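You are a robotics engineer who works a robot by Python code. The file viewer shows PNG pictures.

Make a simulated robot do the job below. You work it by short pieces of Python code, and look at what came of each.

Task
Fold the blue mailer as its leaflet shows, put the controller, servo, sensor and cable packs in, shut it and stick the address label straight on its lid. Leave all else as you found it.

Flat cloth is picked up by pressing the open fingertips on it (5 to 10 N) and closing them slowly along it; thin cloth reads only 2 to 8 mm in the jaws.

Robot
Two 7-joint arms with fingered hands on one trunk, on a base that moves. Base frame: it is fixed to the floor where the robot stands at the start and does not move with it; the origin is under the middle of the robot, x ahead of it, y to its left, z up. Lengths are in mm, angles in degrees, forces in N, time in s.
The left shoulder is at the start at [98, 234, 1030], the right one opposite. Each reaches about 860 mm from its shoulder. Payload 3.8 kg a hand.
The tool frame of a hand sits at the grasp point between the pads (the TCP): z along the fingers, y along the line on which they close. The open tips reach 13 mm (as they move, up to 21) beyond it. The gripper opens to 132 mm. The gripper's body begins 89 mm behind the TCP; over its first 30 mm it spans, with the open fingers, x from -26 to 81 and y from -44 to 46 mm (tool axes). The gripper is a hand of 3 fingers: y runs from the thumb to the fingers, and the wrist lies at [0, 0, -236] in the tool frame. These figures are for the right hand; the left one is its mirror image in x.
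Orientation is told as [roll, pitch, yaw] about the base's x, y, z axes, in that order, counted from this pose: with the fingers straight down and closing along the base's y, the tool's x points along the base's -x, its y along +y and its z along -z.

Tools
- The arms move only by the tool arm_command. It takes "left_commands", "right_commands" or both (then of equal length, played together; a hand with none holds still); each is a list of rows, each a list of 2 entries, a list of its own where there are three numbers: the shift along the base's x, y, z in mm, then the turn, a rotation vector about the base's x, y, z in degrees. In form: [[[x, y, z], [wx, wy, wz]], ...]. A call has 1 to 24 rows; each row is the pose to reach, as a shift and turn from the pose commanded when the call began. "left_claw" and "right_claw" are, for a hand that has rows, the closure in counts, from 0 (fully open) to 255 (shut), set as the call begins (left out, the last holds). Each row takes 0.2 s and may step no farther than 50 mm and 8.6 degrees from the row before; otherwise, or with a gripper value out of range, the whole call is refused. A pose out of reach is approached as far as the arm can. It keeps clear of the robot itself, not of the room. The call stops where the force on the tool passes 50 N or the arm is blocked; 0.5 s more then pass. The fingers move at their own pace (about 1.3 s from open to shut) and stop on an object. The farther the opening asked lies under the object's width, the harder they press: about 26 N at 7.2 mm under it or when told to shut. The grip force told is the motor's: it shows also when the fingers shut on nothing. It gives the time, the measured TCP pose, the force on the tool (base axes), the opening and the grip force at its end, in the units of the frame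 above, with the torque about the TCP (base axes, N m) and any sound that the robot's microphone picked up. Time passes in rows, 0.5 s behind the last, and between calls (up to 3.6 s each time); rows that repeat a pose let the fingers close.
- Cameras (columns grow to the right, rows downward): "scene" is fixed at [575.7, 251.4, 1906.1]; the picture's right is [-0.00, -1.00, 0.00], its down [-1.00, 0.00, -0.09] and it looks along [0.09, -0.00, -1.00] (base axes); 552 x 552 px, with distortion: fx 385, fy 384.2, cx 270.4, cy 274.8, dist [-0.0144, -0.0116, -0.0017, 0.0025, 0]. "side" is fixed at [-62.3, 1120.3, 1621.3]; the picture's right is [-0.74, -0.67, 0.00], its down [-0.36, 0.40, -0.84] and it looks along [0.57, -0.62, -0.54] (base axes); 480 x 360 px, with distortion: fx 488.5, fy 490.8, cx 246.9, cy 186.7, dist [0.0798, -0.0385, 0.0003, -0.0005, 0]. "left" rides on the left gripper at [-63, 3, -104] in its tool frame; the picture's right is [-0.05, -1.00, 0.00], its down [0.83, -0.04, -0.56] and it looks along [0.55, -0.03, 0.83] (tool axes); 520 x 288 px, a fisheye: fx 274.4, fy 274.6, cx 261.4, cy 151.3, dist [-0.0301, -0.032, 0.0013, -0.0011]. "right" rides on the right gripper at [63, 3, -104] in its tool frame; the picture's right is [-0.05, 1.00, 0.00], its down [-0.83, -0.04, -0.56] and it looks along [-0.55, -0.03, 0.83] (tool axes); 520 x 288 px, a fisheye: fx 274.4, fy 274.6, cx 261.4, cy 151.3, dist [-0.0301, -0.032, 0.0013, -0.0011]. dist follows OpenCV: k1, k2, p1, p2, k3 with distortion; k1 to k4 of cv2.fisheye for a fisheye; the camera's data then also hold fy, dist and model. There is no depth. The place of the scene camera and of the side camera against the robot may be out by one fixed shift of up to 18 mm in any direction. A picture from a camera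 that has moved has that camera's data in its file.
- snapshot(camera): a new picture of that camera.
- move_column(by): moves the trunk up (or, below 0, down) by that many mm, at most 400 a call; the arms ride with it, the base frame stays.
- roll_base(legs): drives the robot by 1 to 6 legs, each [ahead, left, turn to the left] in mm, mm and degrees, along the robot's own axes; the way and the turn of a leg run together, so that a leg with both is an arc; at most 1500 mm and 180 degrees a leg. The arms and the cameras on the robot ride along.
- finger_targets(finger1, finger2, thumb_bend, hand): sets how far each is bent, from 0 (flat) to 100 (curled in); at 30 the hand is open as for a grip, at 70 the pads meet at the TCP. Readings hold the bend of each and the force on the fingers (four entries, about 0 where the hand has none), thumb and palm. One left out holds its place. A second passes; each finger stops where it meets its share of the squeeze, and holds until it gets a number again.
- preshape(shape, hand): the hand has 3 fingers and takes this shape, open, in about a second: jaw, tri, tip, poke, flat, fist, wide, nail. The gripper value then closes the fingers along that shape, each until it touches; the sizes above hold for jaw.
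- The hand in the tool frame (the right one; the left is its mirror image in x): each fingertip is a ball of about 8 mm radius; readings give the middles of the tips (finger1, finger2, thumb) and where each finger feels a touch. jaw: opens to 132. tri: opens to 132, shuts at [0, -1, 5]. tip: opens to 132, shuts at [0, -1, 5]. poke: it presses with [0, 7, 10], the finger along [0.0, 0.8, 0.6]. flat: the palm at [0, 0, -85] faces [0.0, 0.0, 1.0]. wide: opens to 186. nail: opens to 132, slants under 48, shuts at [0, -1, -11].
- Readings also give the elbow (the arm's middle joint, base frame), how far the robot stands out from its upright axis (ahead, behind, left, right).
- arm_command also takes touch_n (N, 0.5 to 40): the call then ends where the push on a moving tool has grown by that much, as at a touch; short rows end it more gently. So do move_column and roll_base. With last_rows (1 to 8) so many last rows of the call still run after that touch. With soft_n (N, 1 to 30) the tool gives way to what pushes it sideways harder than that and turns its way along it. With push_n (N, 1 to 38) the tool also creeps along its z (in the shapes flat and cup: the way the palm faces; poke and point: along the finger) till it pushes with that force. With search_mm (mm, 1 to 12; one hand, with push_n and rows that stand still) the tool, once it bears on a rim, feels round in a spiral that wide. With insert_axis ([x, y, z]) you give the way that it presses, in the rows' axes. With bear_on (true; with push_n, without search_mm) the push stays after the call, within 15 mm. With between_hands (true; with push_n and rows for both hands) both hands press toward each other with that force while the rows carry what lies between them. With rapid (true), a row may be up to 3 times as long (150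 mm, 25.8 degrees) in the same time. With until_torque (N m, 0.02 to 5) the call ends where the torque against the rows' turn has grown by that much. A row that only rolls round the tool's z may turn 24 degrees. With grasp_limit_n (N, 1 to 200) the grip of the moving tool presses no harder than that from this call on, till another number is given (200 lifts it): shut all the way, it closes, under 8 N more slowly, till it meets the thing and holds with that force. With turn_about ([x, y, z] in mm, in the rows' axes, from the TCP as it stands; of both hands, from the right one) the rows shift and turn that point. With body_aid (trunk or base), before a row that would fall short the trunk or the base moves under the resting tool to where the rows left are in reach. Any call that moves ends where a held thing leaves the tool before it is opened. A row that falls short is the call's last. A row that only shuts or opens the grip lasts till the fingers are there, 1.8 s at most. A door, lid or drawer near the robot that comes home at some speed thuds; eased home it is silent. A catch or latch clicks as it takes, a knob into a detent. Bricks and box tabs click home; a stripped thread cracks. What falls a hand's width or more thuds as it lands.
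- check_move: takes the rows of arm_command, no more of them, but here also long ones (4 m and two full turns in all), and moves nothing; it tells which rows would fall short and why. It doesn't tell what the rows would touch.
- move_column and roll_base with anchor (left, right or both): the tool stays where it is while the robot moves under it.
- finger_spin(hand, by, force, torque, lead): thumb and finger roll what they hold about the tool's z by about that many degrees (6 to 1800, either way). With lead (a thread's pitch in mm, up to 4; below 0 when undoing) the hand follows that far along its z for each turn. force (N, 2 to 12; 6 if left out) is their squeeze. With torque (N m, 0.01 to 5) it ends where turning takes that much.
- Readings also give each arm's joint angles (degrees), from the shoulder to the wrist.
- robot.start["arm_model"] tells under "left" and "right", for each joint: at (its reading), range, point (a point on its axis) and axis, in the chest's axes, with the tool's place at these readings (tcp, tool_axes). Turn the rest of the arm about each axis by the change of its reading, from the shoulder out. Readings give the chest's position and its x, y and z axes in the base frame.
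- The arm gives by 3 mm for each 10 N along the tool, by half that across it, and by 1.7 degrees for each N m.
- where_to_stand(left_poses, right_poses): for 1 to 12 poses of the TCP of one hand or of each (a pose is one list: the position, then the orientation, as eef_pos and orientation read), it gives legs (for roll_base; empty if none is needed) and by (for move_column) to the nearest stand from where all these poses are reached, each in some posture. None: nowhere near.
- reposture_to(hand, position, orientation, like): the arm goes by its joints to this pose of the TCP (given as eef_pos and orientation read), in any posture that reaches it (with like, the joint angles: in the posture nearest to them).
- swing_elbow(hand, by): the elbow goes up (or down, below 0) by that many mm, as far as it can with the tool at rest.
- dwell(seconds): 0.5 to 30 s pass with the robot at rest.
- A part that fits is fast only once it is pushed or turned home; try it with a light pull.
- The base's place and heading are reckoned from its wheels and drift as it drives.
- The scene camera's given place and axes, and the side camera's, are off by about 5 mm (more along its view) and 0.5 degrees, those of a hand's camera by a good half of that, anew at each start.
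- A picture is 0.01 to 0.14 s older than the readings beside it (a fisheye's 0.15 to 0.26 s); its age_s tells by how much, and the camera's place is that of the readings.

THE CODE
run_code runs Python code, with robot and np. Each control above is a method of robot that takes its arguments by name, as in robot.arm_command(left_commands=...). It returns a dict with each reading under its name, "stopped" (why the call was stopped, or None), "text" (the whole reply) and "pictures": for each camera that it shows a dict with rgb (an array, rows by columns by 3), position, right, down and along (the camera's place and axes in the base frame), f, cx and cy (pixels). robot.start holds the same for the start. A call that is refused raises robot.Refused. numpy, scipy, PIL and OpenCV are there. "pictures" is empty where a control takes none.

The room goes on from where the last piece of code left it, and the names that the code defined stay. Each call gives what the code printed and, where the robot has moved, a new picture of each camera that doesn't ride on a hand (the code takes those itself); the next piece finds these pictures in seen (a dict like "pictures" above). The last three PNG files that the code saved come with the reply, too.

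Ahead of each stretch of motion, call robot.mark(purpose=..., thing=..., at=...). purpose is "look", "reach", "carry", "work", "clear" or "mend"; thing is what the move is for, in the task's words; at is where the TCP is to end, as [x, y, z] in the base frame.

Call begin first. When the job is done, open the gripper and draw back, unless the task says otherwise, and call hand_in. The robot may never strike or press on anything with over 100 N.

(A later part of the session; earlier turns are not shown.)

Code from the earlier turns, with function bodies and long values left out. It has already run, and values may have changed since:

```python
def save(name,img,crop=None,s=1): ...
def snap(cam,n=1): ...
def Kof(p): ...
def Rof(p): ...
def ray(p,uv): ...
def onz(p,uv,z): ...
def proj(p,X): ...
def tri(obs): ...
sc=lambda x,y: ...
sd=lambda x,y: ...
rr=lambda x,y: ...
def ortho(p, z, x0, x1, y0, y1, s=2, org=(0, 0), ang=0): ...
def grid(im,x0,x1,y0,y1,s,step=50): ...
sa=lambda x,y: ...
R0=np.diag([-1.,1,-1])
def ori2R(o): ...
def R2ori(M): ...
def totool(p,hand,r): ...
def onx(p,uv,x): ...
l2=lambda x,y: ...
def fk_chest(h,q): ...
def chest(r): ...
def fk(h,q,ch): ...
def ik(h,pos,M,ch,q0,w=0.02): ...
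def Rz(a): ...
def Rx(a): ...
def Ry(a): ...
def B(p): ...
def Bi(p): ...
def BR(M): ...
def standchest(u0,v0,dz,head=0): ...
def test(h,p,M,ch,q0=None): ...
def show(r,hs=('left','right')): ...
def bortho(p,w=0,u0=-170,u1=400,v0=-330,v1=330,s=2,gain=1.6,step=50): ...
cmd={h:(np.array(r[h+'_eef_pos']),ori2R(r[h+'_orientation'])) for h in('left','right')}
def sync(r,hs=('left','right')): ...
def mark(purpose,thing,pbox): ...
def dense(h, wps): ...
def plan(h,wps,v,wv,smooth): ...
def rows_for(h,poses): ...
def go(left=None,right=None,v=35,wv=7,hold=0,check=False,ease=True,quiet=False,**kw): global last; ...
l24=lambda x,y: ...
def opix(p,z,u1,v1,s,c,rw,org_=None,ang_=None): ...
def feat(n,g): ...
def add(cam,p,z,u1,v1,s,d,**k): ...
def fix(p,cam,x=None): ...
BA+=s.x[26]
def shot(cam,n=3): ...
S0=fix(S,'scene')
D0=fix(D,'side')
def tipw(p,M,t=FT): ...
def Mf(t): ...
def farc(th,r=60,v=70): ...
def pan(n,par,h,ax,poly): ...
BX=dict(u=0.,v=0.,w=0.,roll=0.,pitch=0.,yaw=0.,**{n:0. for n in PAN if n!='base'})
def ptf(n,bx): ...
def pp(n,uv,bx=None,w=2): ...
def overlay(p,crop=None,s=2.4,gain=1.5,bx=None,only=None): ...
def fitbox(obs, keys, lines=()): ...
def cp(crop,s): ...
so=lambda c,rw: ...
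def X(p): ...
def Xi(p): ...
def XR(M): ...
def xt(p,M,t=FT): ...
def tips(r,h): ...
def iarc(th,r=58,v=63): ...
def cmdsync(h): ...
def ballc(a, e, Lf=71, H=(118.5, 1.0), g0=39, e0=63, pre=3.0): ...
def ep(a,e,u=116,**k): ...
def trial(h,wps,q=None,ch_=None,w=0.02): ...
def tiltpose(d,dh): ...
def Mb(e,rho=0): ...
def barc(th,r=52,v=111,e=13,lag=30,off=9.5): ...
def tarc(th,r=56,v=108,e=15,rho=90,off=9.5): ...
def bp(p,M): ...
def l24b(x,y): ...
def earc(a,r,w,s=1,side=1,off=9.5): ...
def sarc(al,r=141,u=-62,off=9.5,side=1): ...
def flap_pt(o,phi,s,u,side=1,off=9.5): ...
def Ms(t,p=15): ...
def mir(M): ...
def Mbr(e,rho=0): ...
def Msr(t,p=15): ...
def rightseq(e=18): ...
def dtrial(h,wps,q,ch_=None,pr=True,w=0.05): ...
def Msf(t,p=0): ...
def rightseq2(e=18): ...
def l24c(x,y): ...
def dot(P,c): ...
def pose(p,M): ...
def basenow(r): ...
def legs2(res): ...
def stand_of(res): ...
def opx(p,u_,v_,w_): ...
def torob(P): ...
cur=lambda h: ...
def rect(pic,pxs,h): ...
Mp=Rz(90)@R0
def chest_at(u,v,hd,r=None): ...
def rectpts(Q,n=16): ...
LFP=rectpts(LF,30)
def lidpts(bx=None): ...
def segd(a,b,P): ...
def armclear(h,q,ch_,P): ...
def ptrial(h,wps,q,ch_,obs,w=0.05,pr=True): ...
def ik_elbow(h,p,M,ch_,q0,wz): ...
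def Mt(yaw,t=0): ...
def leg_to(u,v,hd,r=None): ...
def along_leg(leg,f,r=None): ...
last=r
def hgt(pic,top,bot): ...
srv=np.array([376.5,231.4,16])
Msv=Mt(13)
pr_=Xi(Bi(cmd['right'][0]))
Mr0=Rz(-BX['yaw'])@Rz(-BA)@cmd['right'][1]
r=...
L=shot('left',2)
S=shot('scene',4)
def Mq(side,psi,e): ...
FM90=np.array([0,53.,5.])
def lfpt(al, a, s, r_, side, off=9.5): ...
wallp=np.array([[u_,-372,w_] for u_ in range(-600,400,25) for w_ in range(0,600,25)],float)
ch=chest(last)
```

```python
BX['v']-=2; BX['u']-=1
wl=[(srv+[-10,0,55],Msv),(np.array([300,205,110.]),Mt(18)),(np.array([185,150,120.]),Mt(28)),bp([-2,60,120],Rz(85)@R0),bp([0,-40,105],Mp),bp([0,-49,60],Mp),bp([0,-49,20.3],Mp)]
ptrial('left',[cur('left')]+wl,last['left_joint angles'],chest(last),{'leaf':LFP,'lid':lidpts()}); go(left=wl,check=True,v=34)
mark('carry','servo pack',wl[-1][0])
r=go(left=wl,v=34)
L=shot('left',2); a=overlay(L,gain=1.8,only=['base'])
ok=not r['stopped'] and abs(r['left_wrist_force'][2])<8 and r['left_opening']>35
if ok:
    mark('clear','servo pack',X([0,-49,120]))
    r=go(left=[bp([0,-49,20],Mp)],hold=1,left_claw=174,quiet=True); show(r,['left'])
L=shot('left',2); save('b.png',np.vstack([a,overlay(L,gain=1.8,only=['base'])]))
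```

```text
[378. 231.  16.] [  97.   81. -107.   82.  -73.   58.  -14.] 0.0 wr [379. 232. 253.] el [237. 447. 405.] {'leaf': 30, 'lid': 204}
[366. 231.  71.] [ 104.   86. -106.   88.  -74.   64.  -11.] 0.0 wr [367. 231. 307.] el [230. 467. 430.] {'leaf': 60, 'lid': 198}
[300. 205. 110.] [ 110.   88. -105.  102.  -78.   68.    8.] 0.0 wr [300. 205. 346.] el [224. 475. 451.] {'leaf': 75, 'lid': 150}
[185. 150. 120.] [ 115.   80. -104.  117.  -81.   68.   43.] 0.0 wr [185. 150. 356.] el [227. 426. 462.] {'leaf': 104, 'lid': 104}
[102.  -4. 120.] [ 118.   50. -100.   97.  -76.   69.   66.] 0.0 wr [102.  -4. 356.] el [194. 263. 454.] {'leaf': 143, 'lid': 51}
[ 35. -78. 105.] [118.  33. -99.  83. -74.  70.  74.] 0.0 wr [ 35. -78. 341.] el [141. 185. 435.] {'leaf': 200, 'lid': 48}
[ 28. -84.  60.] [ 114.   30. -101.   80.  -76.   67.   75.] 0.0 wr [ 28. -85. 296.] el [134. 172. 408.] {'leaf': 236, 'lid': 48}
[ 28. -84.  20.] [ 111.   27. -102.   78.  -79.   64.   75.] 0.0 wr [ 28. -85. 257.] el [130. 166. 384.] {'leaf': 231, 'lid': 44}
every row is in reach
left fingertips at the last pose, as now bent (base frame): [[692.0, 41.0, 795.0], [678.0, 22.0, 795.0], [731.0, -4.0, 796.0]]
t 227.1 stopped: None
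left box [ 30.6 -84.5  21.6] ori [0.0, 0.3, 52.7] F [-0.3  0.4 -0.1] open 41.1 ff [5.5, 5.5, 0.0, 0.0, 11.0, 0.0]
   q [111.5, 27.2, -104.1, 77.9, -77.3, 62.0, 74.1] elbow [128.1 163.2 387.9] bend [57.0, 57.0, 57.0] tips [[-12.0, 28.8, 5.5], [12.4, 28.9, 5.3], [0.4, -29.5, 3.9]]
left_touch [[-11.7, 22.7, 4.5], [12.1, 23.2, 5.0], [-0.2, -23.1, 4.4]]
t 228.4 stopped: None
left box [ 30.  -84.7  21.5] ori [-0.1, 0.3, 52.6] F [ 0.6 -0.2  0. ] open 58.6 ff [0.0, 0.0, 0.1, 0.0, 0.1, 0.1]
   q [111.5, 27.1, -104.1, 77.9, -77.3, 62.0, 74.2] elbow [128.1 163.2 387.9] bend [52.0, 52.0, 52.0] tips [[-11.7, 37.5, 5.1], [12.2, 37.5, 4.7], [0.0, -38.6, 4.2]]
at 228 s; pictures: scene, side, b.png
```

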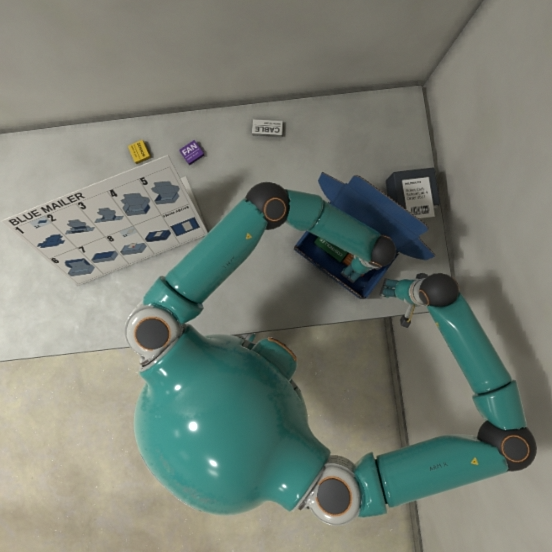

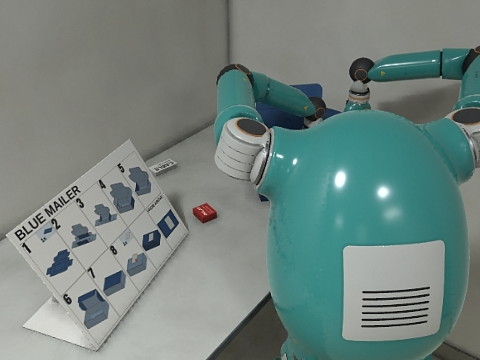

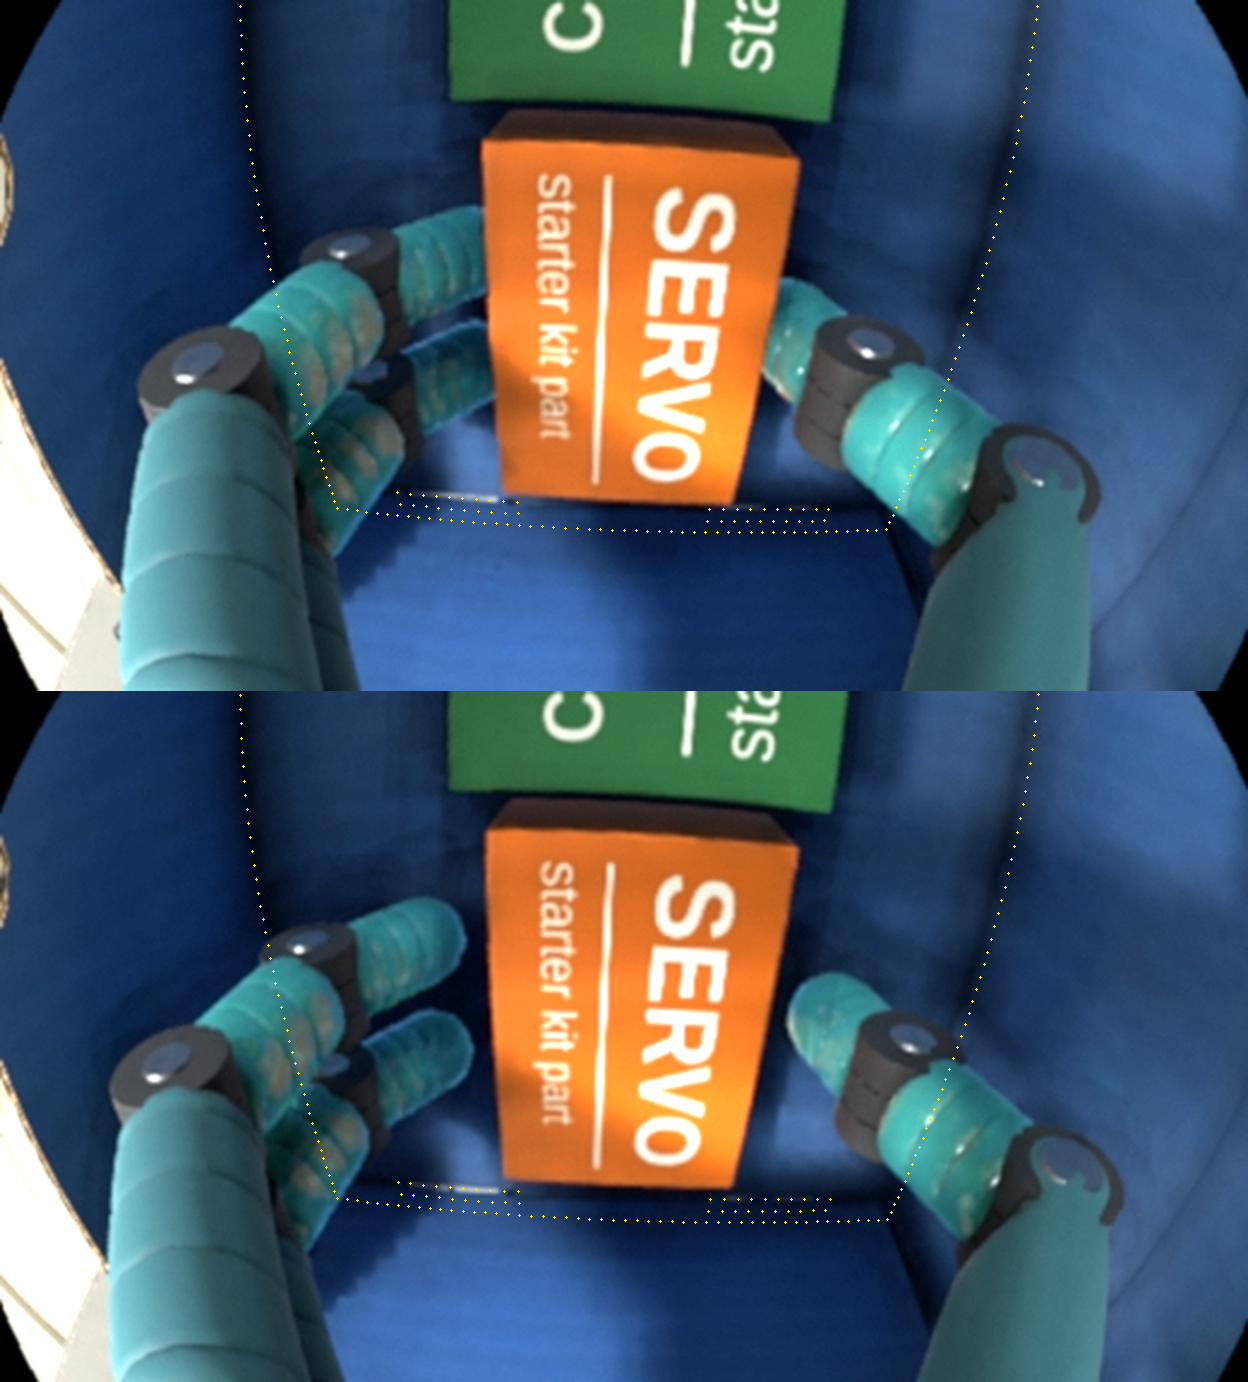

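```python
wl=[bp([0,-49,70],Mp),bp([-2,-20,110],Mp),bp([-4,70,118],Rz(85)@R0),(np.array([200,165,118.]),Mt(28)),(np.array([380,290,105.]),Mt(21)),(np.array([425,440,90.]),Mt(20.7)),(np.array([434,520,72.]),Mt(20.7))]
ptrial('left',[cur('left')]+wl+[(np.array([434,521,15.]),Mt(20.7))],last['left_joint angles'],chest(last),{'leaf':LFP,'lid':lidpts()}); go(left=wl,check=True,v=42)
mark('reach','sensor pack',wl[-1][0])
r=go(left=wl,v=42); print('leaflet clearance',armclear('left',r['left_joint angles'],chest(r),LFP))
L=shot('left',4); S=shot('scene',4); save('b.png',L['rgb'],None,2.4); save('a.png',overlay(S,(240,170,460,350),6,1.3))
```

```text
[ 30. -85.  22.] [ 112.   27. -104.   78.  -77.   62.   74.] 0.0 wr [ 31. -84. 258.] el [129. 166. 389.] {'leaf': 234, 'lid': 44}
[ 28. -84.  70.] [ 116.   30. -102.   80.  -74.   66.   74.] 0.0 wr [ 28. -85. 306.] el [131. 173. 419.] {'leaf': 241, 'lid': 48}
[ 47. -62. 110.] [ 119.   37. -101.   87.  -73.   68.   74.] 0.0 wr [ 47. -62. 346.] el [151. 199. 448.] {'leaf': 231, 'lid': 50}
[107.   5. 118.] [ 119.   52. -103.   99.  -75.   68.   66.] 0.0 wr [107.   5. 354.] el [195. 270. 461.] {'leaf': 185, 'lid': 51}
[200. 165. 118.] [ 117.   82. -107.  117.  -81.   67.   39.] 0.0 wr [200. 165. 354.] el [225. 441. 467.] {'leaf': 128, 'lid': 58}
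[380. 290. 105.] [ 108.   95. -110.   90.  -73.   67.  -10.] 0.0 wr [380. 290. 341.] el [214. 514. 449.] {'leaf': 69, 'lid': 124}
[425. 440.  90.] [ 102.  107. -114.   81.  -67.   64.  -34.] 0.0 wr [425. 440. 326.] el [187. 575. 446.] {'leaf': 53, 'lid': 288}
[434. 520.  72.] [  97.  109. -118.   74.  -59.   60.  -48.] 0.0 wr [434. 520. 308.] el [177. 591. 444.] {'leaf': 81, 'lid': 451}
[434. 521.  15.] [  89.  103. -121.   71.  -51.   51.  -53.] 0.0 wr [434. 521. 251.] el [196. 568. 426.] {'leaf': 55, 'lid': 483}
every row is in reach
left fingertips at the last pose, as now bent (base frame): [[1038.0, 698.0, 847.0], [1017.0, 687.0, 847.0], [1062.0, 625.0, 848.0]]
t 233.1 stopped: None
left box [434.3 519.6  72.7] ori [-0.2, 0.1, 27.1] F [-0.3 -0.1 -0.1] open 59.0 ff [0.0, 0.1, 0.1, 0.0, 0.0, 0.1]
   q [91.3, 109.4, -111.9, 73.8, -58.8, 60.4, -48.8] elbow [176.4 591.1 444.3] bend [52.0, 52.0, 52.0] tips [[-11.7, 37.5, 5.1], [12.0, 38.3, 4.6], [0.0, -38.6, 4.2]]
leaflet clearance 81.32237427484107
at 233 s; pictures: scene, side, b.png, a.png
```

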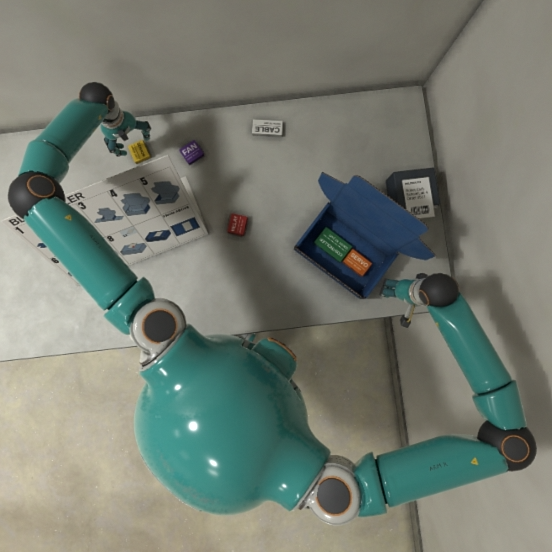

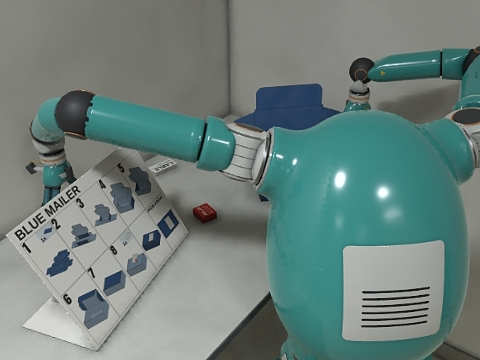

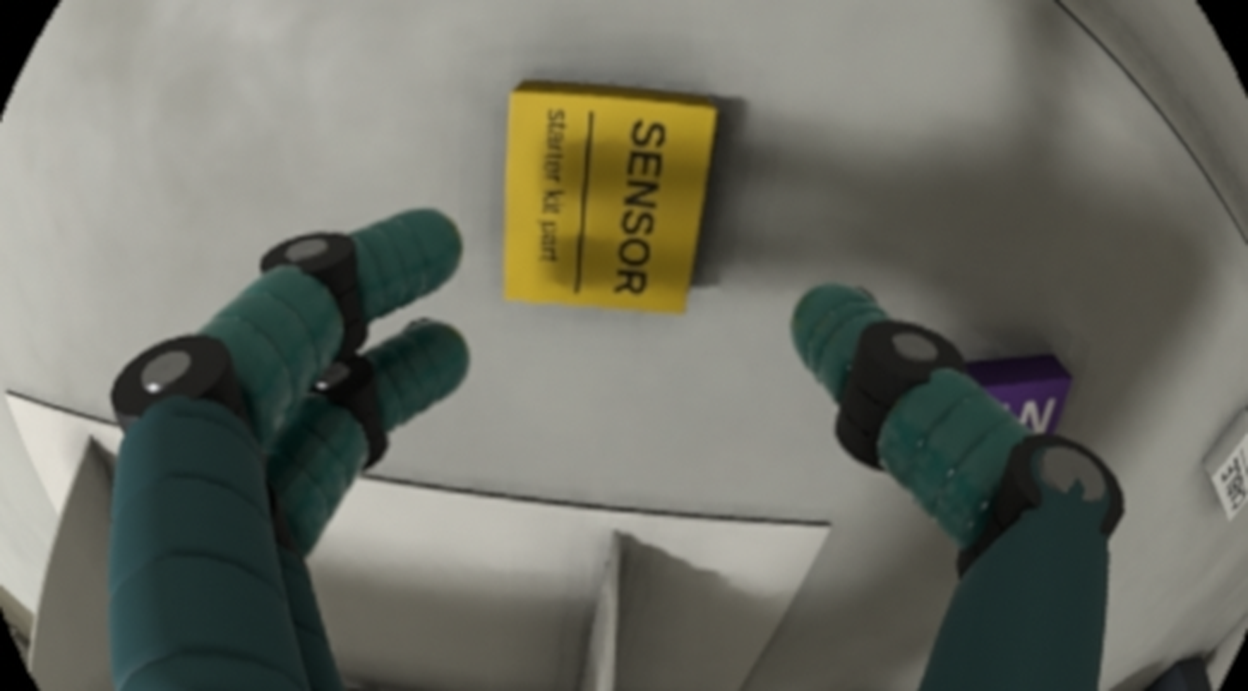

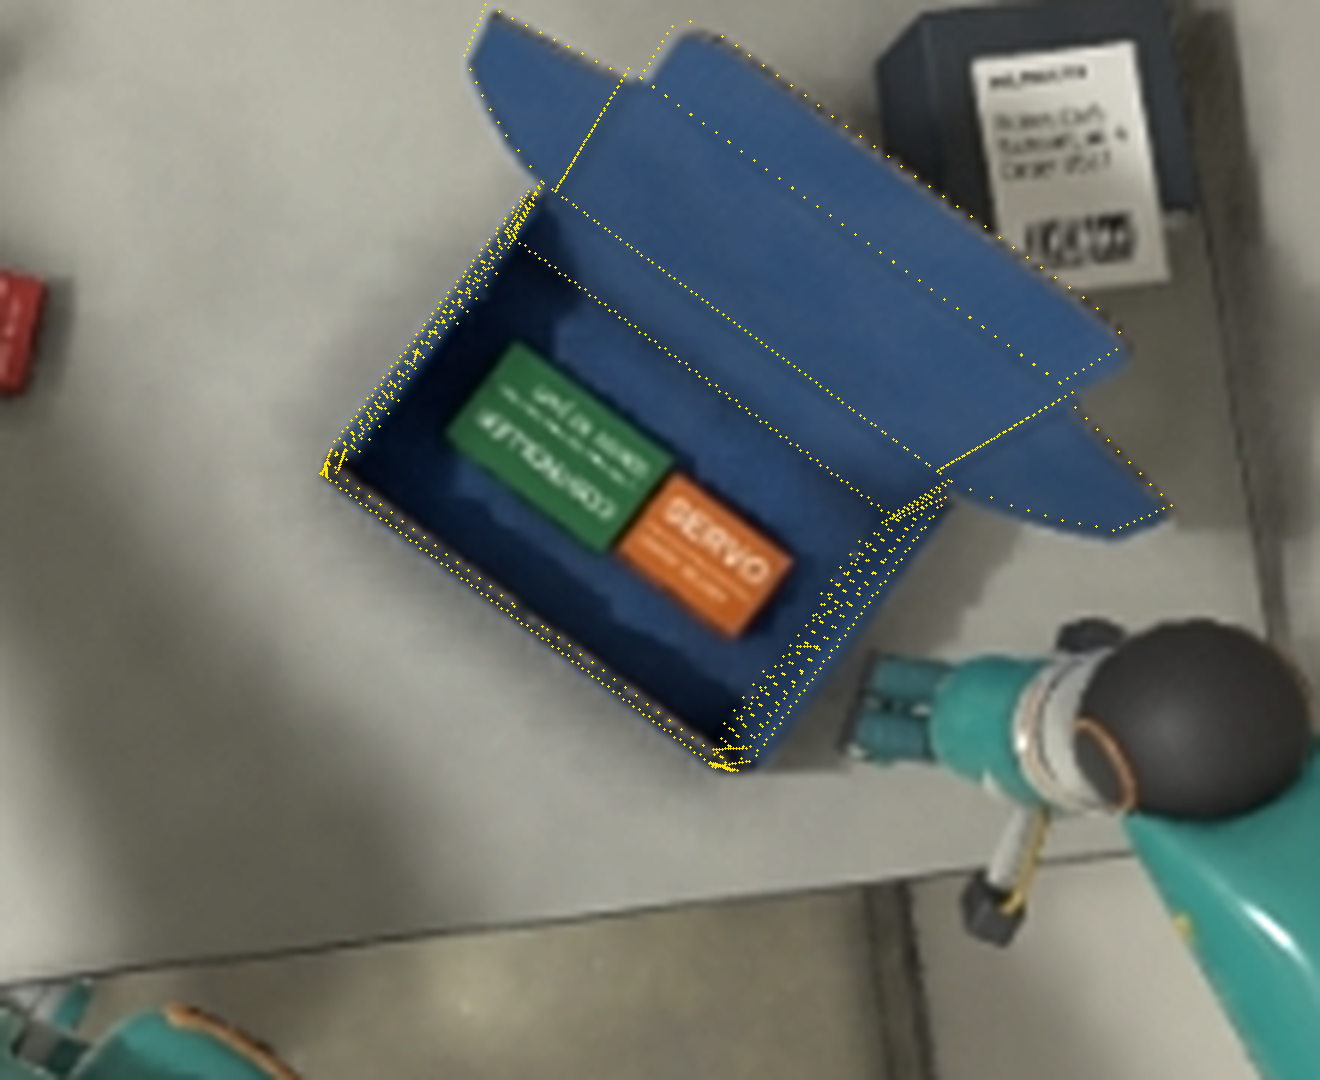

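```python
h_=(hgt(L,(512,93),(524,80))+hgt(L,(719,108),(711,96)))/2; print(h_)
C=Bi(onz(L,[l24(*p) for p in[(512,93),(719,108),(685,311),(505,299)]],780+h_)); c_=rect(L,[(512,93),(719,108),(685,311),(505,299)],h_)
a_=(C[0]-C[3]+C[1]-C[2]); b_=(C[0]-C[1]+C[3]-C[2]); yw=(np.degrees(np.arctan2(a_[1],a_[0]))+np.degrees(np.arctan2(b_[1],b_[0]))-90)/2; print(yw)
sen=np.array([c_[0]-1,c_[1],15.5]); Msn=Mt(yw)
if 14<h_<26 and np.linalg.norm(sen[:2]-[435,522])<10:
    mark('reach','sensor pack',sen)
    r=go(left=[(sen,Msn)],v=17,left_claw=163); print('leaflet clearance',armclear('left',r['left_joint angles'],chest(r),LFP))
    r=robot.arm_command(left_commands=[[[0,0,0],[0,0,0]]],left_claw=255,grasp_limit_n=12); last=r; show(r,['left'])
L=shot('left',2); save('b.png',L['rgb'],None,2.4)
```

```text
16.39930175816113
h 16.39930175816113 centre [433.9 525.5  16.4] side01 48.4 -70.9 side03 55.6 -162.4
18.35790326469745
t 234.6 stopped: None
left box [432.8 524.   16. ] ori [-0.1, 0.2, 24.9] F [ 0.3 -0.3  0.5] open 66.2 ff [0.0, 0.1, 0.0, 0.0, 0.1, 0.0]
   q [83.5, 103.5, -114.8, 70.8, -50.9, 51.3, -55.3] elbow [193.2 571.5 422. ] bend [50.0, 50.0, 50.0] tips [[-12.6, 41.1, 5.3], [12.3, 41.3, 5.3], [0.6, -42.6, 3.7]]
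leaflet clearance 54.57244205301188
t 236.2 stopped: None
left box [433.1 524.1  16. ] ori [-0.1, 0.2, 24.9] F [ 0.3 -0.2 -0.6] open 43.0 ff [5.6, 5.3, 0.1, 0.0, 11.0, 0.0]
   q [83.5, 103.6, -114.8, 70.8, -51.0, 51.3, -55.3] elbow [193.2 571.5 422. ] bend [57.0, 57.0, 57.0] tips [[-12.3, 29.2, 5.4], [11.2, 30.2, 5.6], [-0.1, -29.5, 3.9]]
left_touch [[-10.7, 24.2, 4.7], [12.3, 23.8, 5.3], [0.4, -23.8, 4.6]]
at 236 s; pictures: scene, side, b.png
```

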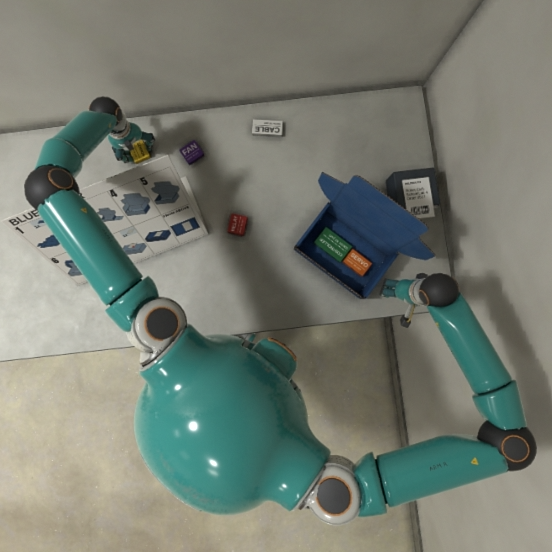

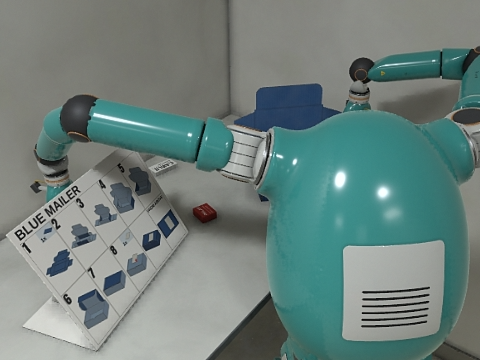

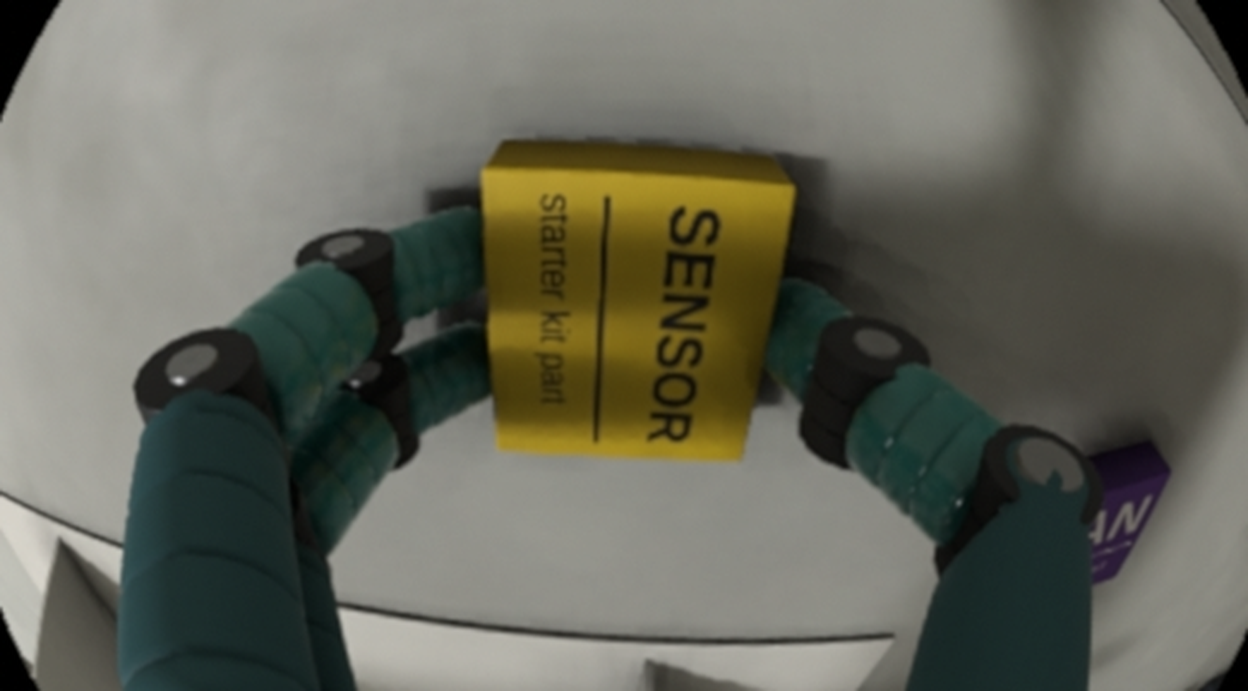

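```python
wl=[(sen+[0,-5,55],Msn),(np.array([425,440,100.]),Mt(20)),(np.array([380,290,112.]),Mt(21)),(np.array([195,160,120.]),Mt(28)),bp([-2,60,120],Rz(85)@R0),bp([0,-38,110],Mp),bp([0,-46,75],Mp),bp([0,-46,41.5],Mp)]
ptrial('left',[cur('left')]+wl,last['left_joint angles'],chest(last),{'leaf':LFP,'lid':lidpts()})
mark('carry','sensor pack',wl[-1][0])
r=go(left=wl,v=36)
L=shot('left',2); a=overlay(L,gain=1.8,only=['base'])
ok=not r['stopped'] and abs(r['left_wrist_force'][2])<8 and r['left_opening']>35
if ok:
    mark('clear','sensor pack',X([0,-46,120]))
    r=go(left=[bp([0,-46,41],Mp)],hold=1,left_claw=172,quiet=True); show(r,['left'])
L=shot('left',2); save('b.png',np.vstack([a,overlay(L,gain=1.8,only=['base'])]))
```

```text
[433. 524.  16.] [  84.  104. -115.   71.  -51.   51.  -55.] 0.0 wr [434. 525. 252.] el [194. 573. 424.] {'leaf': 55, 'lid': 483}
[433. 521.  70.] [  89.  110. -110.   75.  -59.   60.  -51.] 0.0 wr [433. 521. 307.] el [176. 592. 442.] {'leaf': 80, 'lid': 485}
[425. 440. 100.] [  95.  108. -104.   81.  -68.   66.  -34.] 0.0 wr [425. 440. 336.] el [184. 579. 445.] {'leaf': 83, 'lid': 413}
[380. 290. 112.] [ 102.   96. -100.   91.  -75.   70.   -9.] 0.0 wr [380. 290. 348.] el [214. 520. 442.] {'leaf': 53, 'lid': 258}
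[195. 160. 120.] [110.  82. -98. 117. -82.  71.  41.] 0.0 wr [195. 160. 356.] el [230. 442. 450.] {'leaf': 71, 'lid': 109}
[102.  -4. 120.] [114.  51. -95.  97. -78.  73.  67.] 0.0 wr [102.  -4. 356.] el [199. 266. 439.] {'leaf': 126, 'lid': 51}
[ 36. -77. 110.] [115.  34. -94.  84. -77.  74.  75.] 0.0 wr [ 36. -77. 346.] el [148. 190. 424.] {'leaf': 186, 'lid': 48}
[ 30. -82.  75.] [112.  31. -96.  81. -79.  71.  75.] 0.0 wr [ 30. -82. 311.] el [142. 180. 403.] {'leaf': 226, 'lid': 48}
[ 30. -82.  42.] [110.  29. -97.  80. -81.  68.  75.] 0.0 wr [ 30. -82. 278.] el [139. 175. 384.] {'leaf': 222, 'lid': 48}
t 242.5 stopped: None
left box [ 30.4 -81.7  40.2] ori [0.4, 0.2, 52.6] F [ 0.1 -0.2 -0.6] open 41.8 ff [5.5, 5.6, 0.1, 0.0, 11.1, 0.0]
   q [107.2, 29.0, -96.1, 78.5, -82.2, 68.7, 74.4] elbow [138.4 178.2 380.2] bend [57.0, 57.0, 57.0] tips [[-12.3, 29.2, 5.4], [11.2, 30.2, 5.6], [-0.1, -29.5, 3.9]]
left_touch [[-10.4, 23.5, 4.4], [12.0, 24.2, 4.9], [0.1, -24.2, 4.4]]
t 243.8 stopped: None
left box [ 30.1 -81.6  40.6] ori [0.4, 0.3, 52.6] F [ 0.4 -0.   0.2] open 60.2 ff [0.0, 0.0, 0.0, 0.0, 0.0, 0.1]
   q [107.2, 29.0, -96.1, 78.6, -82.2, 68.7, 74.5] elbow [139.2 179.4 380.3] bend [52.0, 52.0, 52.0] tips [[-12.0, 38.3, 4.8], [11.7, 38.8, 5.1], [-0.2, -39.1, 4.0]]
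at 244 s; pictures: scene, side, b.png
```

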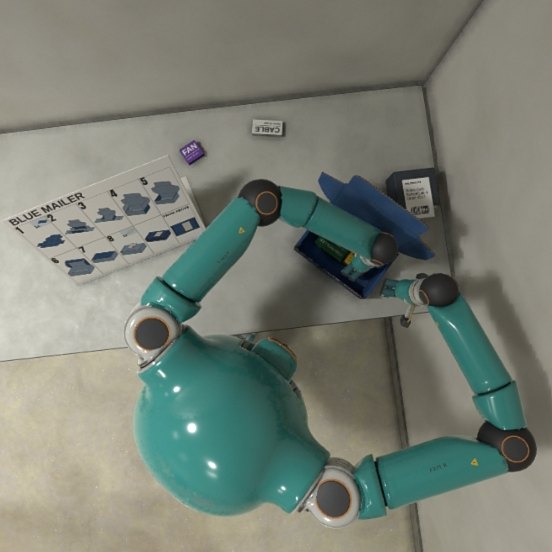

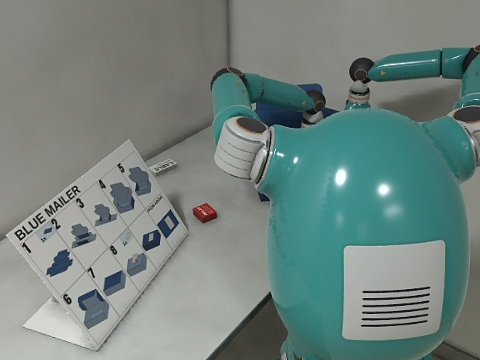

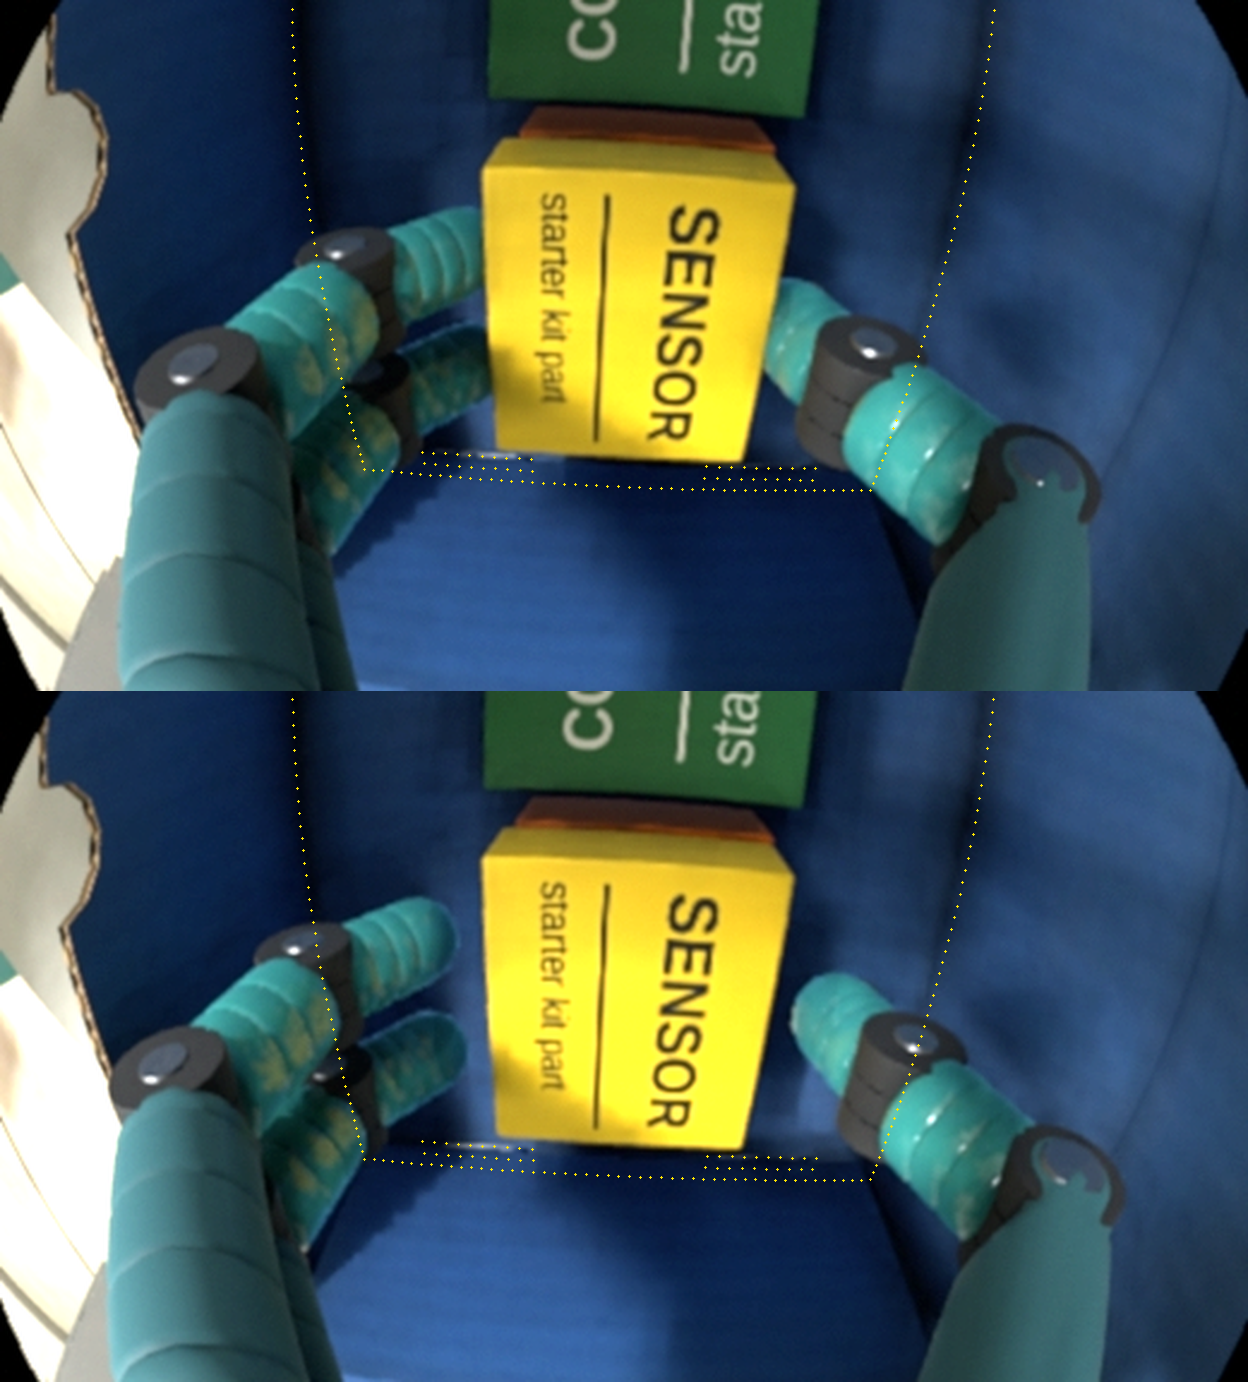

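```python
def Mcb(yw,t=8): return Rz(yw-90)@Ry(-t)@Rz(90)@R0
wl=[bp([0,-46,85],Mp),bp([-2,-15,115],Mp),bp([-4,75,118],Mp),(np.array([210,150,115.]),Mcb(58,2)),(np.array([380,145,92.]),Mcb(76,7)),(np.array([456,130,70.]),Mcb(82,9))]
ptrial('left',[cur('left')]+wl+[(np.array([464,129,15.]),Mcb(82,9))],last['left_joint angles'],chest(last),{'leaf':LFP,'lid':lidpts()}); go(left=wl+[(np.array([464,129,15.]),Mcb(82,9))],check=True,v=42)
mark('reach','cable pack',wl[-1][0])
r=go(left=wl,v=42); print('leaflet clearance',armclear('left',r['left_joint angles'],chest(r),LFP))
L=shot('left',4); S=shot('scene',4); save('b.png',L['rgb'],None,2.4); save('a.png',overlay(S,(240,170,460,350),6,1.3))
```

```text
[ 30. -82.  41.] [107.  29. -96.  79. -82.  69.  74.] 0.0 wr [ 32. -82. 277.] el [139. 177. 381.] {'leaf': 220, 'lid': 47}
[ 30. -82.  85.] [111.  31. -94.  81. -80.  72.  75.] 0.0 wr [ 30. -82. 321.] el [142. 181. 408.] {'leaf': 227, 'lid': 48}
[ 50. -58. 115.] [113.  38. -93.  87. -78.  74.  75.] 0.0 wr [ 50. -58. 351.] el [162. 208. 429.] {'leaf': 212, 'lid': 50}
[111.   8. 118.] [111.  53. -95.  99. -80.  72.  71.] 0.0 wr [111.   8. 354.] el [205. 279. 439.] {'leaf': 160, 'lid': 51}
[210. 150. 115.] [108.  81. -99. 114. -85.  69.  70.] 0.0 wr [203. 154. 351.] el [230. 435. 451.] {'leaf': 117, 'lid': 56}
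[380. 145.  92.] [102.  75. -99.  81. -81.  66.  60.] 0.0 wr [352. 152. 327.] el [236. 410. 424.] {'leaf': 86, 'lid': 90}
[456. 130.  70.] [ 97.  64. -98.  54. -77.  66.  50.] 0.0 wr [419. 135. 303.] el [234. 355. 387.] {'leaf': 72, 'lid': 150}
[464. 129.  15.] [ 91.  58. -97.  45. -76.  62.  46.] 0.0 wr [427. 134. 248.] el [230. 334. 349.] {'leaf': 52, 'lid': 171}
every row is in reach
left fingertips at the last pose, as now bent (base frame): [[1081.0, 287.0, 784.0], [1080.0, 263.0, 784.0], [1156.0, 273.0, 797.0]]
t 247.5 stopped: None
left box [456.3 130.   68.9] ori [-8.8, -0.1, 88.3] F [ 1.1  0.8 -0.4] open 60.3 ff [0.0, 0.1, 0.0, 0.0, 0.0, 0.0]
   q [96.1, 63.1, -96.7, 52.9, -77.1, 66.1, 49.3] elbow [228.8 355.1 384. ] bend [52.0, 52.0, 52.0] tips [[-12.0, 38.3, 4.8], [11.7, 38.8, 5.1], [-0.2, -39.1, 4.0]]
leaflet clearance 71.52863500019318
at 247 s; pictures: scene, side, b.png, a.png
```

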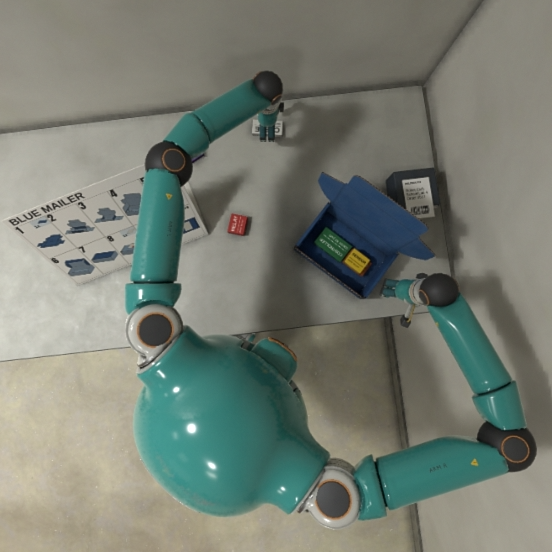

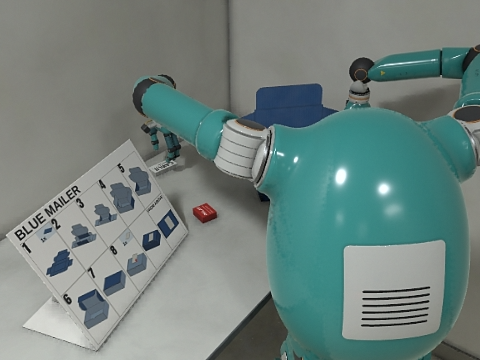

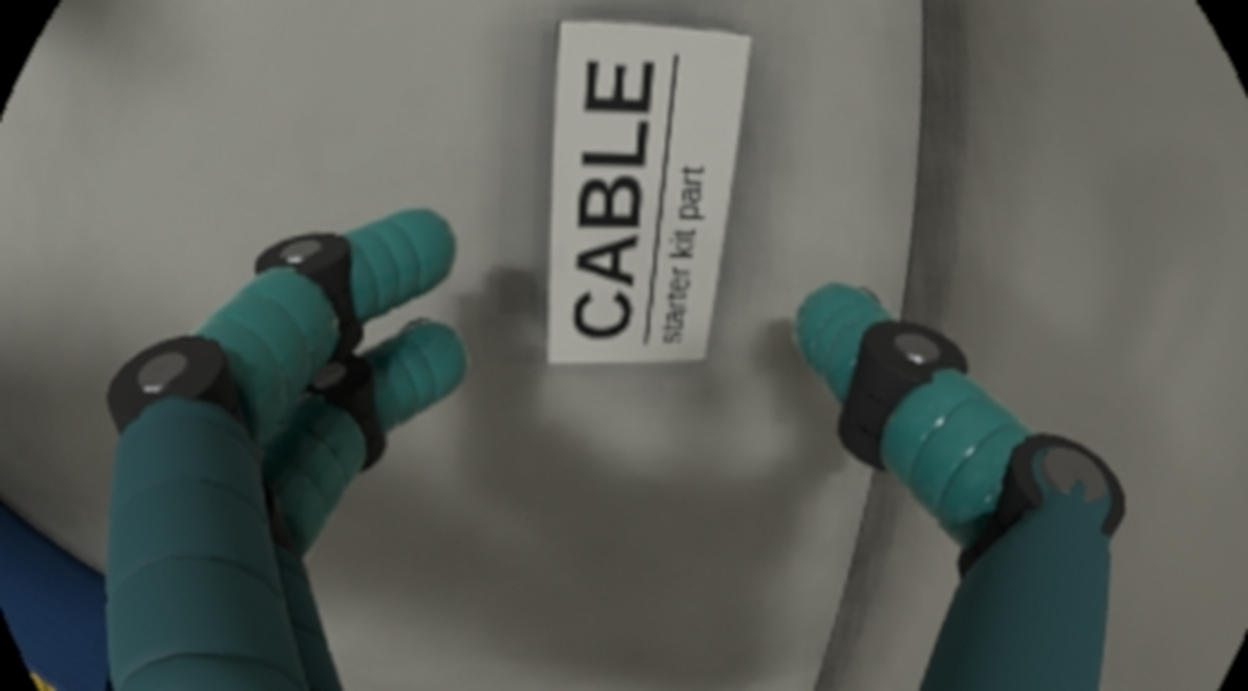

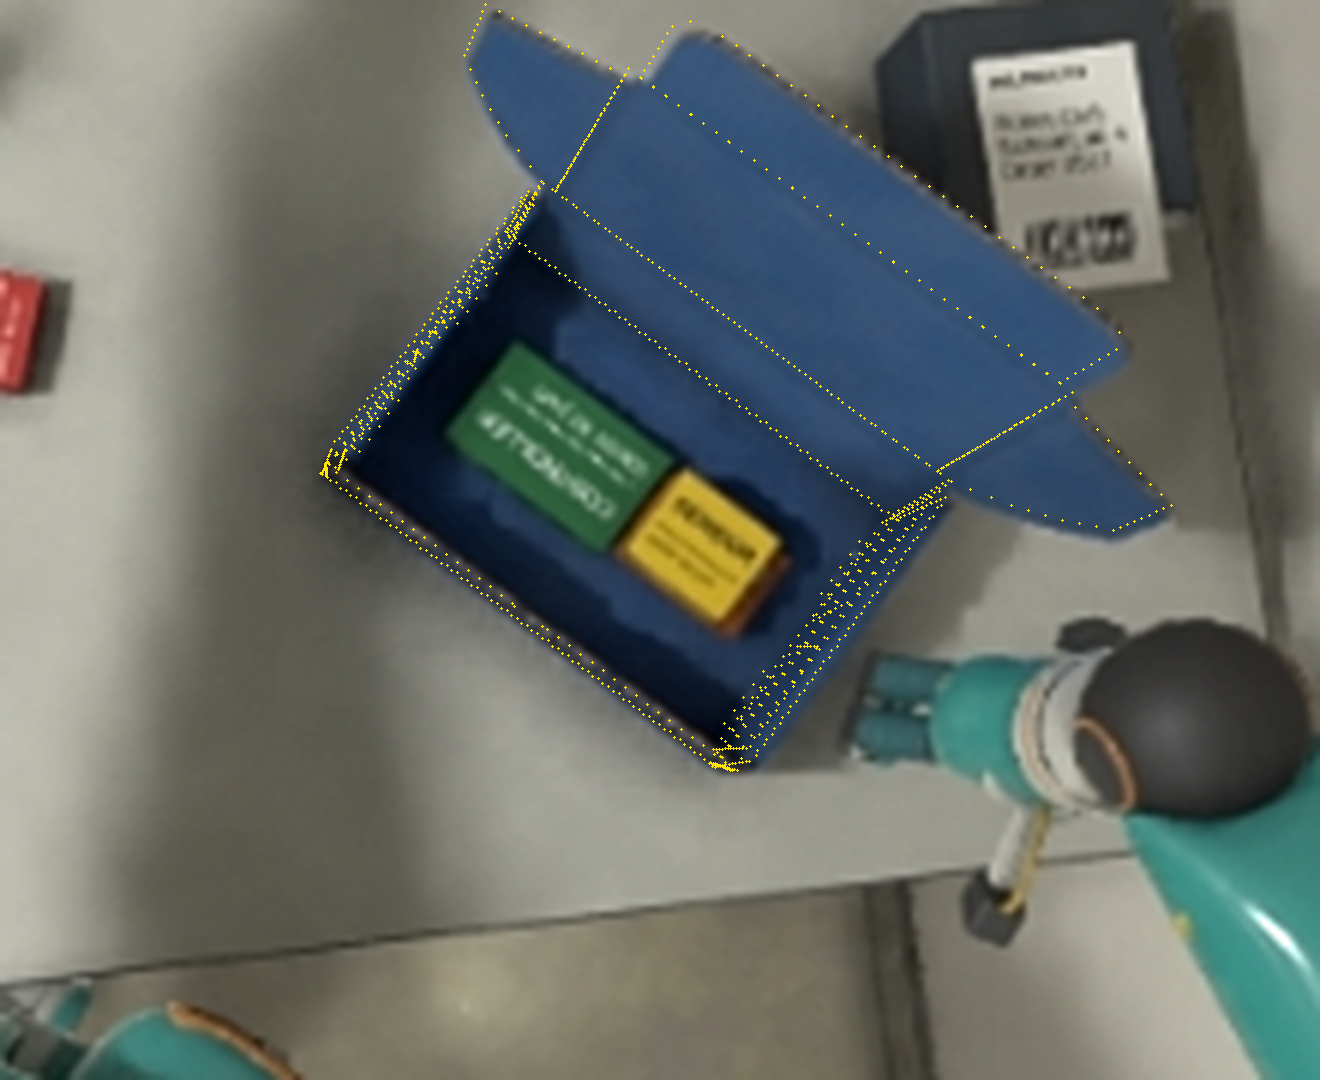

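```python
cpx=[(560,22),(751,37),(705,359),(548,362)]
for h in(12,16,20): rect(L,cpx,h)
S1=S0
save('a.png',S0['rgb'],(244,112,292,144),24)
for t in(0,2,4,6):
    print(t); go(left=[(np.array([464,129,16.]),Mcb(82,t))],check=True)
    ptrial('left',[cur('left'),(np.array([464,129,16.]),Mcb(82,t))],last['left_joint angles'],chest(last),{'leaf':LFP})
save('b.png',D0['rgb'],(140,150,190,185),22)
```

```text
h 12 centre [467.3 129.5  12. ] side01 44.9 -9.6 side03 91.2 -99.5
h 16 centre [466.7 131.1  16. ] side01 43.7 -9.6 side03 88.8 -99.5
h 20 centre [466.2 132.7  20. ] side01 42.6 -9.6 side03 86.4 -99.5
0
left hand would fall short: row 2 (row 2: the arm is stretched; short by 5.0 mm and 1.0 degrees; the last pose is in reach with the trunk moved by -150.0 mm; with body_aid the robot looks for a place from which the rows are in reach)
left fingertips at the last pose, as now bent (base frame): [[1080.0, 287.0, 791.0], [1079.0, 263.0, 791.0], [1156.0, 273.0, 792.0]]
[456. 130.  69.] [ 96.  63. -97.  52. -77.  66.  49.] 0.0 wr [420. 135. 302.] el [232. 352. 385.] {'leaf': 72}
[464. 129.  16.] [ 89.  43. -90.  12. -69.  75.  25.] 5.2 wr [457. 133. 253.] el [198. 270. 312.] {'leaf': 87}
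2
every row is in reach
left fingertips at the last pose, as now bent (base frame): [[1080.0, 287.0, 790.0], [1079.0, 263.0, 790.0], [1156.0, 273.0, 793.0]]
[456. 130.  69.] [ 96.  63. -97.  52. -77.  66.  49.] 0.0 wr [420. 135. 302.] el [232. 352. 385.] {'leaf': 72}
[464. 129.  16.] [ 89.  46. -91.  17. -70.  74.  28.] 0.8 wr [455. 131. 252.] el [203. 280. 316.] {'leaf': 81}
4
every row is in reach
left fingertips at the last pose, as now bent (base frame): [[1080.0, 287.0, 788.0], [1080.0, 263.0, 789.0], [1157.0, 273.0, 795.0]]
[456. 130.  69.] [ 96.  63. -97.  52. -77.  66.  49.] 0.0 wr [420. 135. 302.] el [232. 352. 385.] {'leaf': 72}
[464. 129.  16.] [ 89.  51. -93.  29. -71.  69.  35.] 0.2 wr [447. 131. 252.] el [216. 304. 330.] {'leaf': 65}
6
every row is in reach
left fingertips at the last pose, as now bent (base frame): [[1080.0, 287.0, 787.0], [1080.0, 263.0, 787.0], [1157.0, 273.0, 796.0]]
[456. 130.  69.] [ 96.  63. -97.  52. -77.  66.  49.] 0.0 wr [420. 135. 302.] el [232. 352. 385.] {'leaf': 72}
[464. 129.  16.] [ 90.  54. -94.  36. -73.  66.  39.] 0.1 wr [439. 133. 251.] el [222. 318. 338.] {'leaf': 58}
at 247 s; pictures: scene, side, a.png, b.png
```

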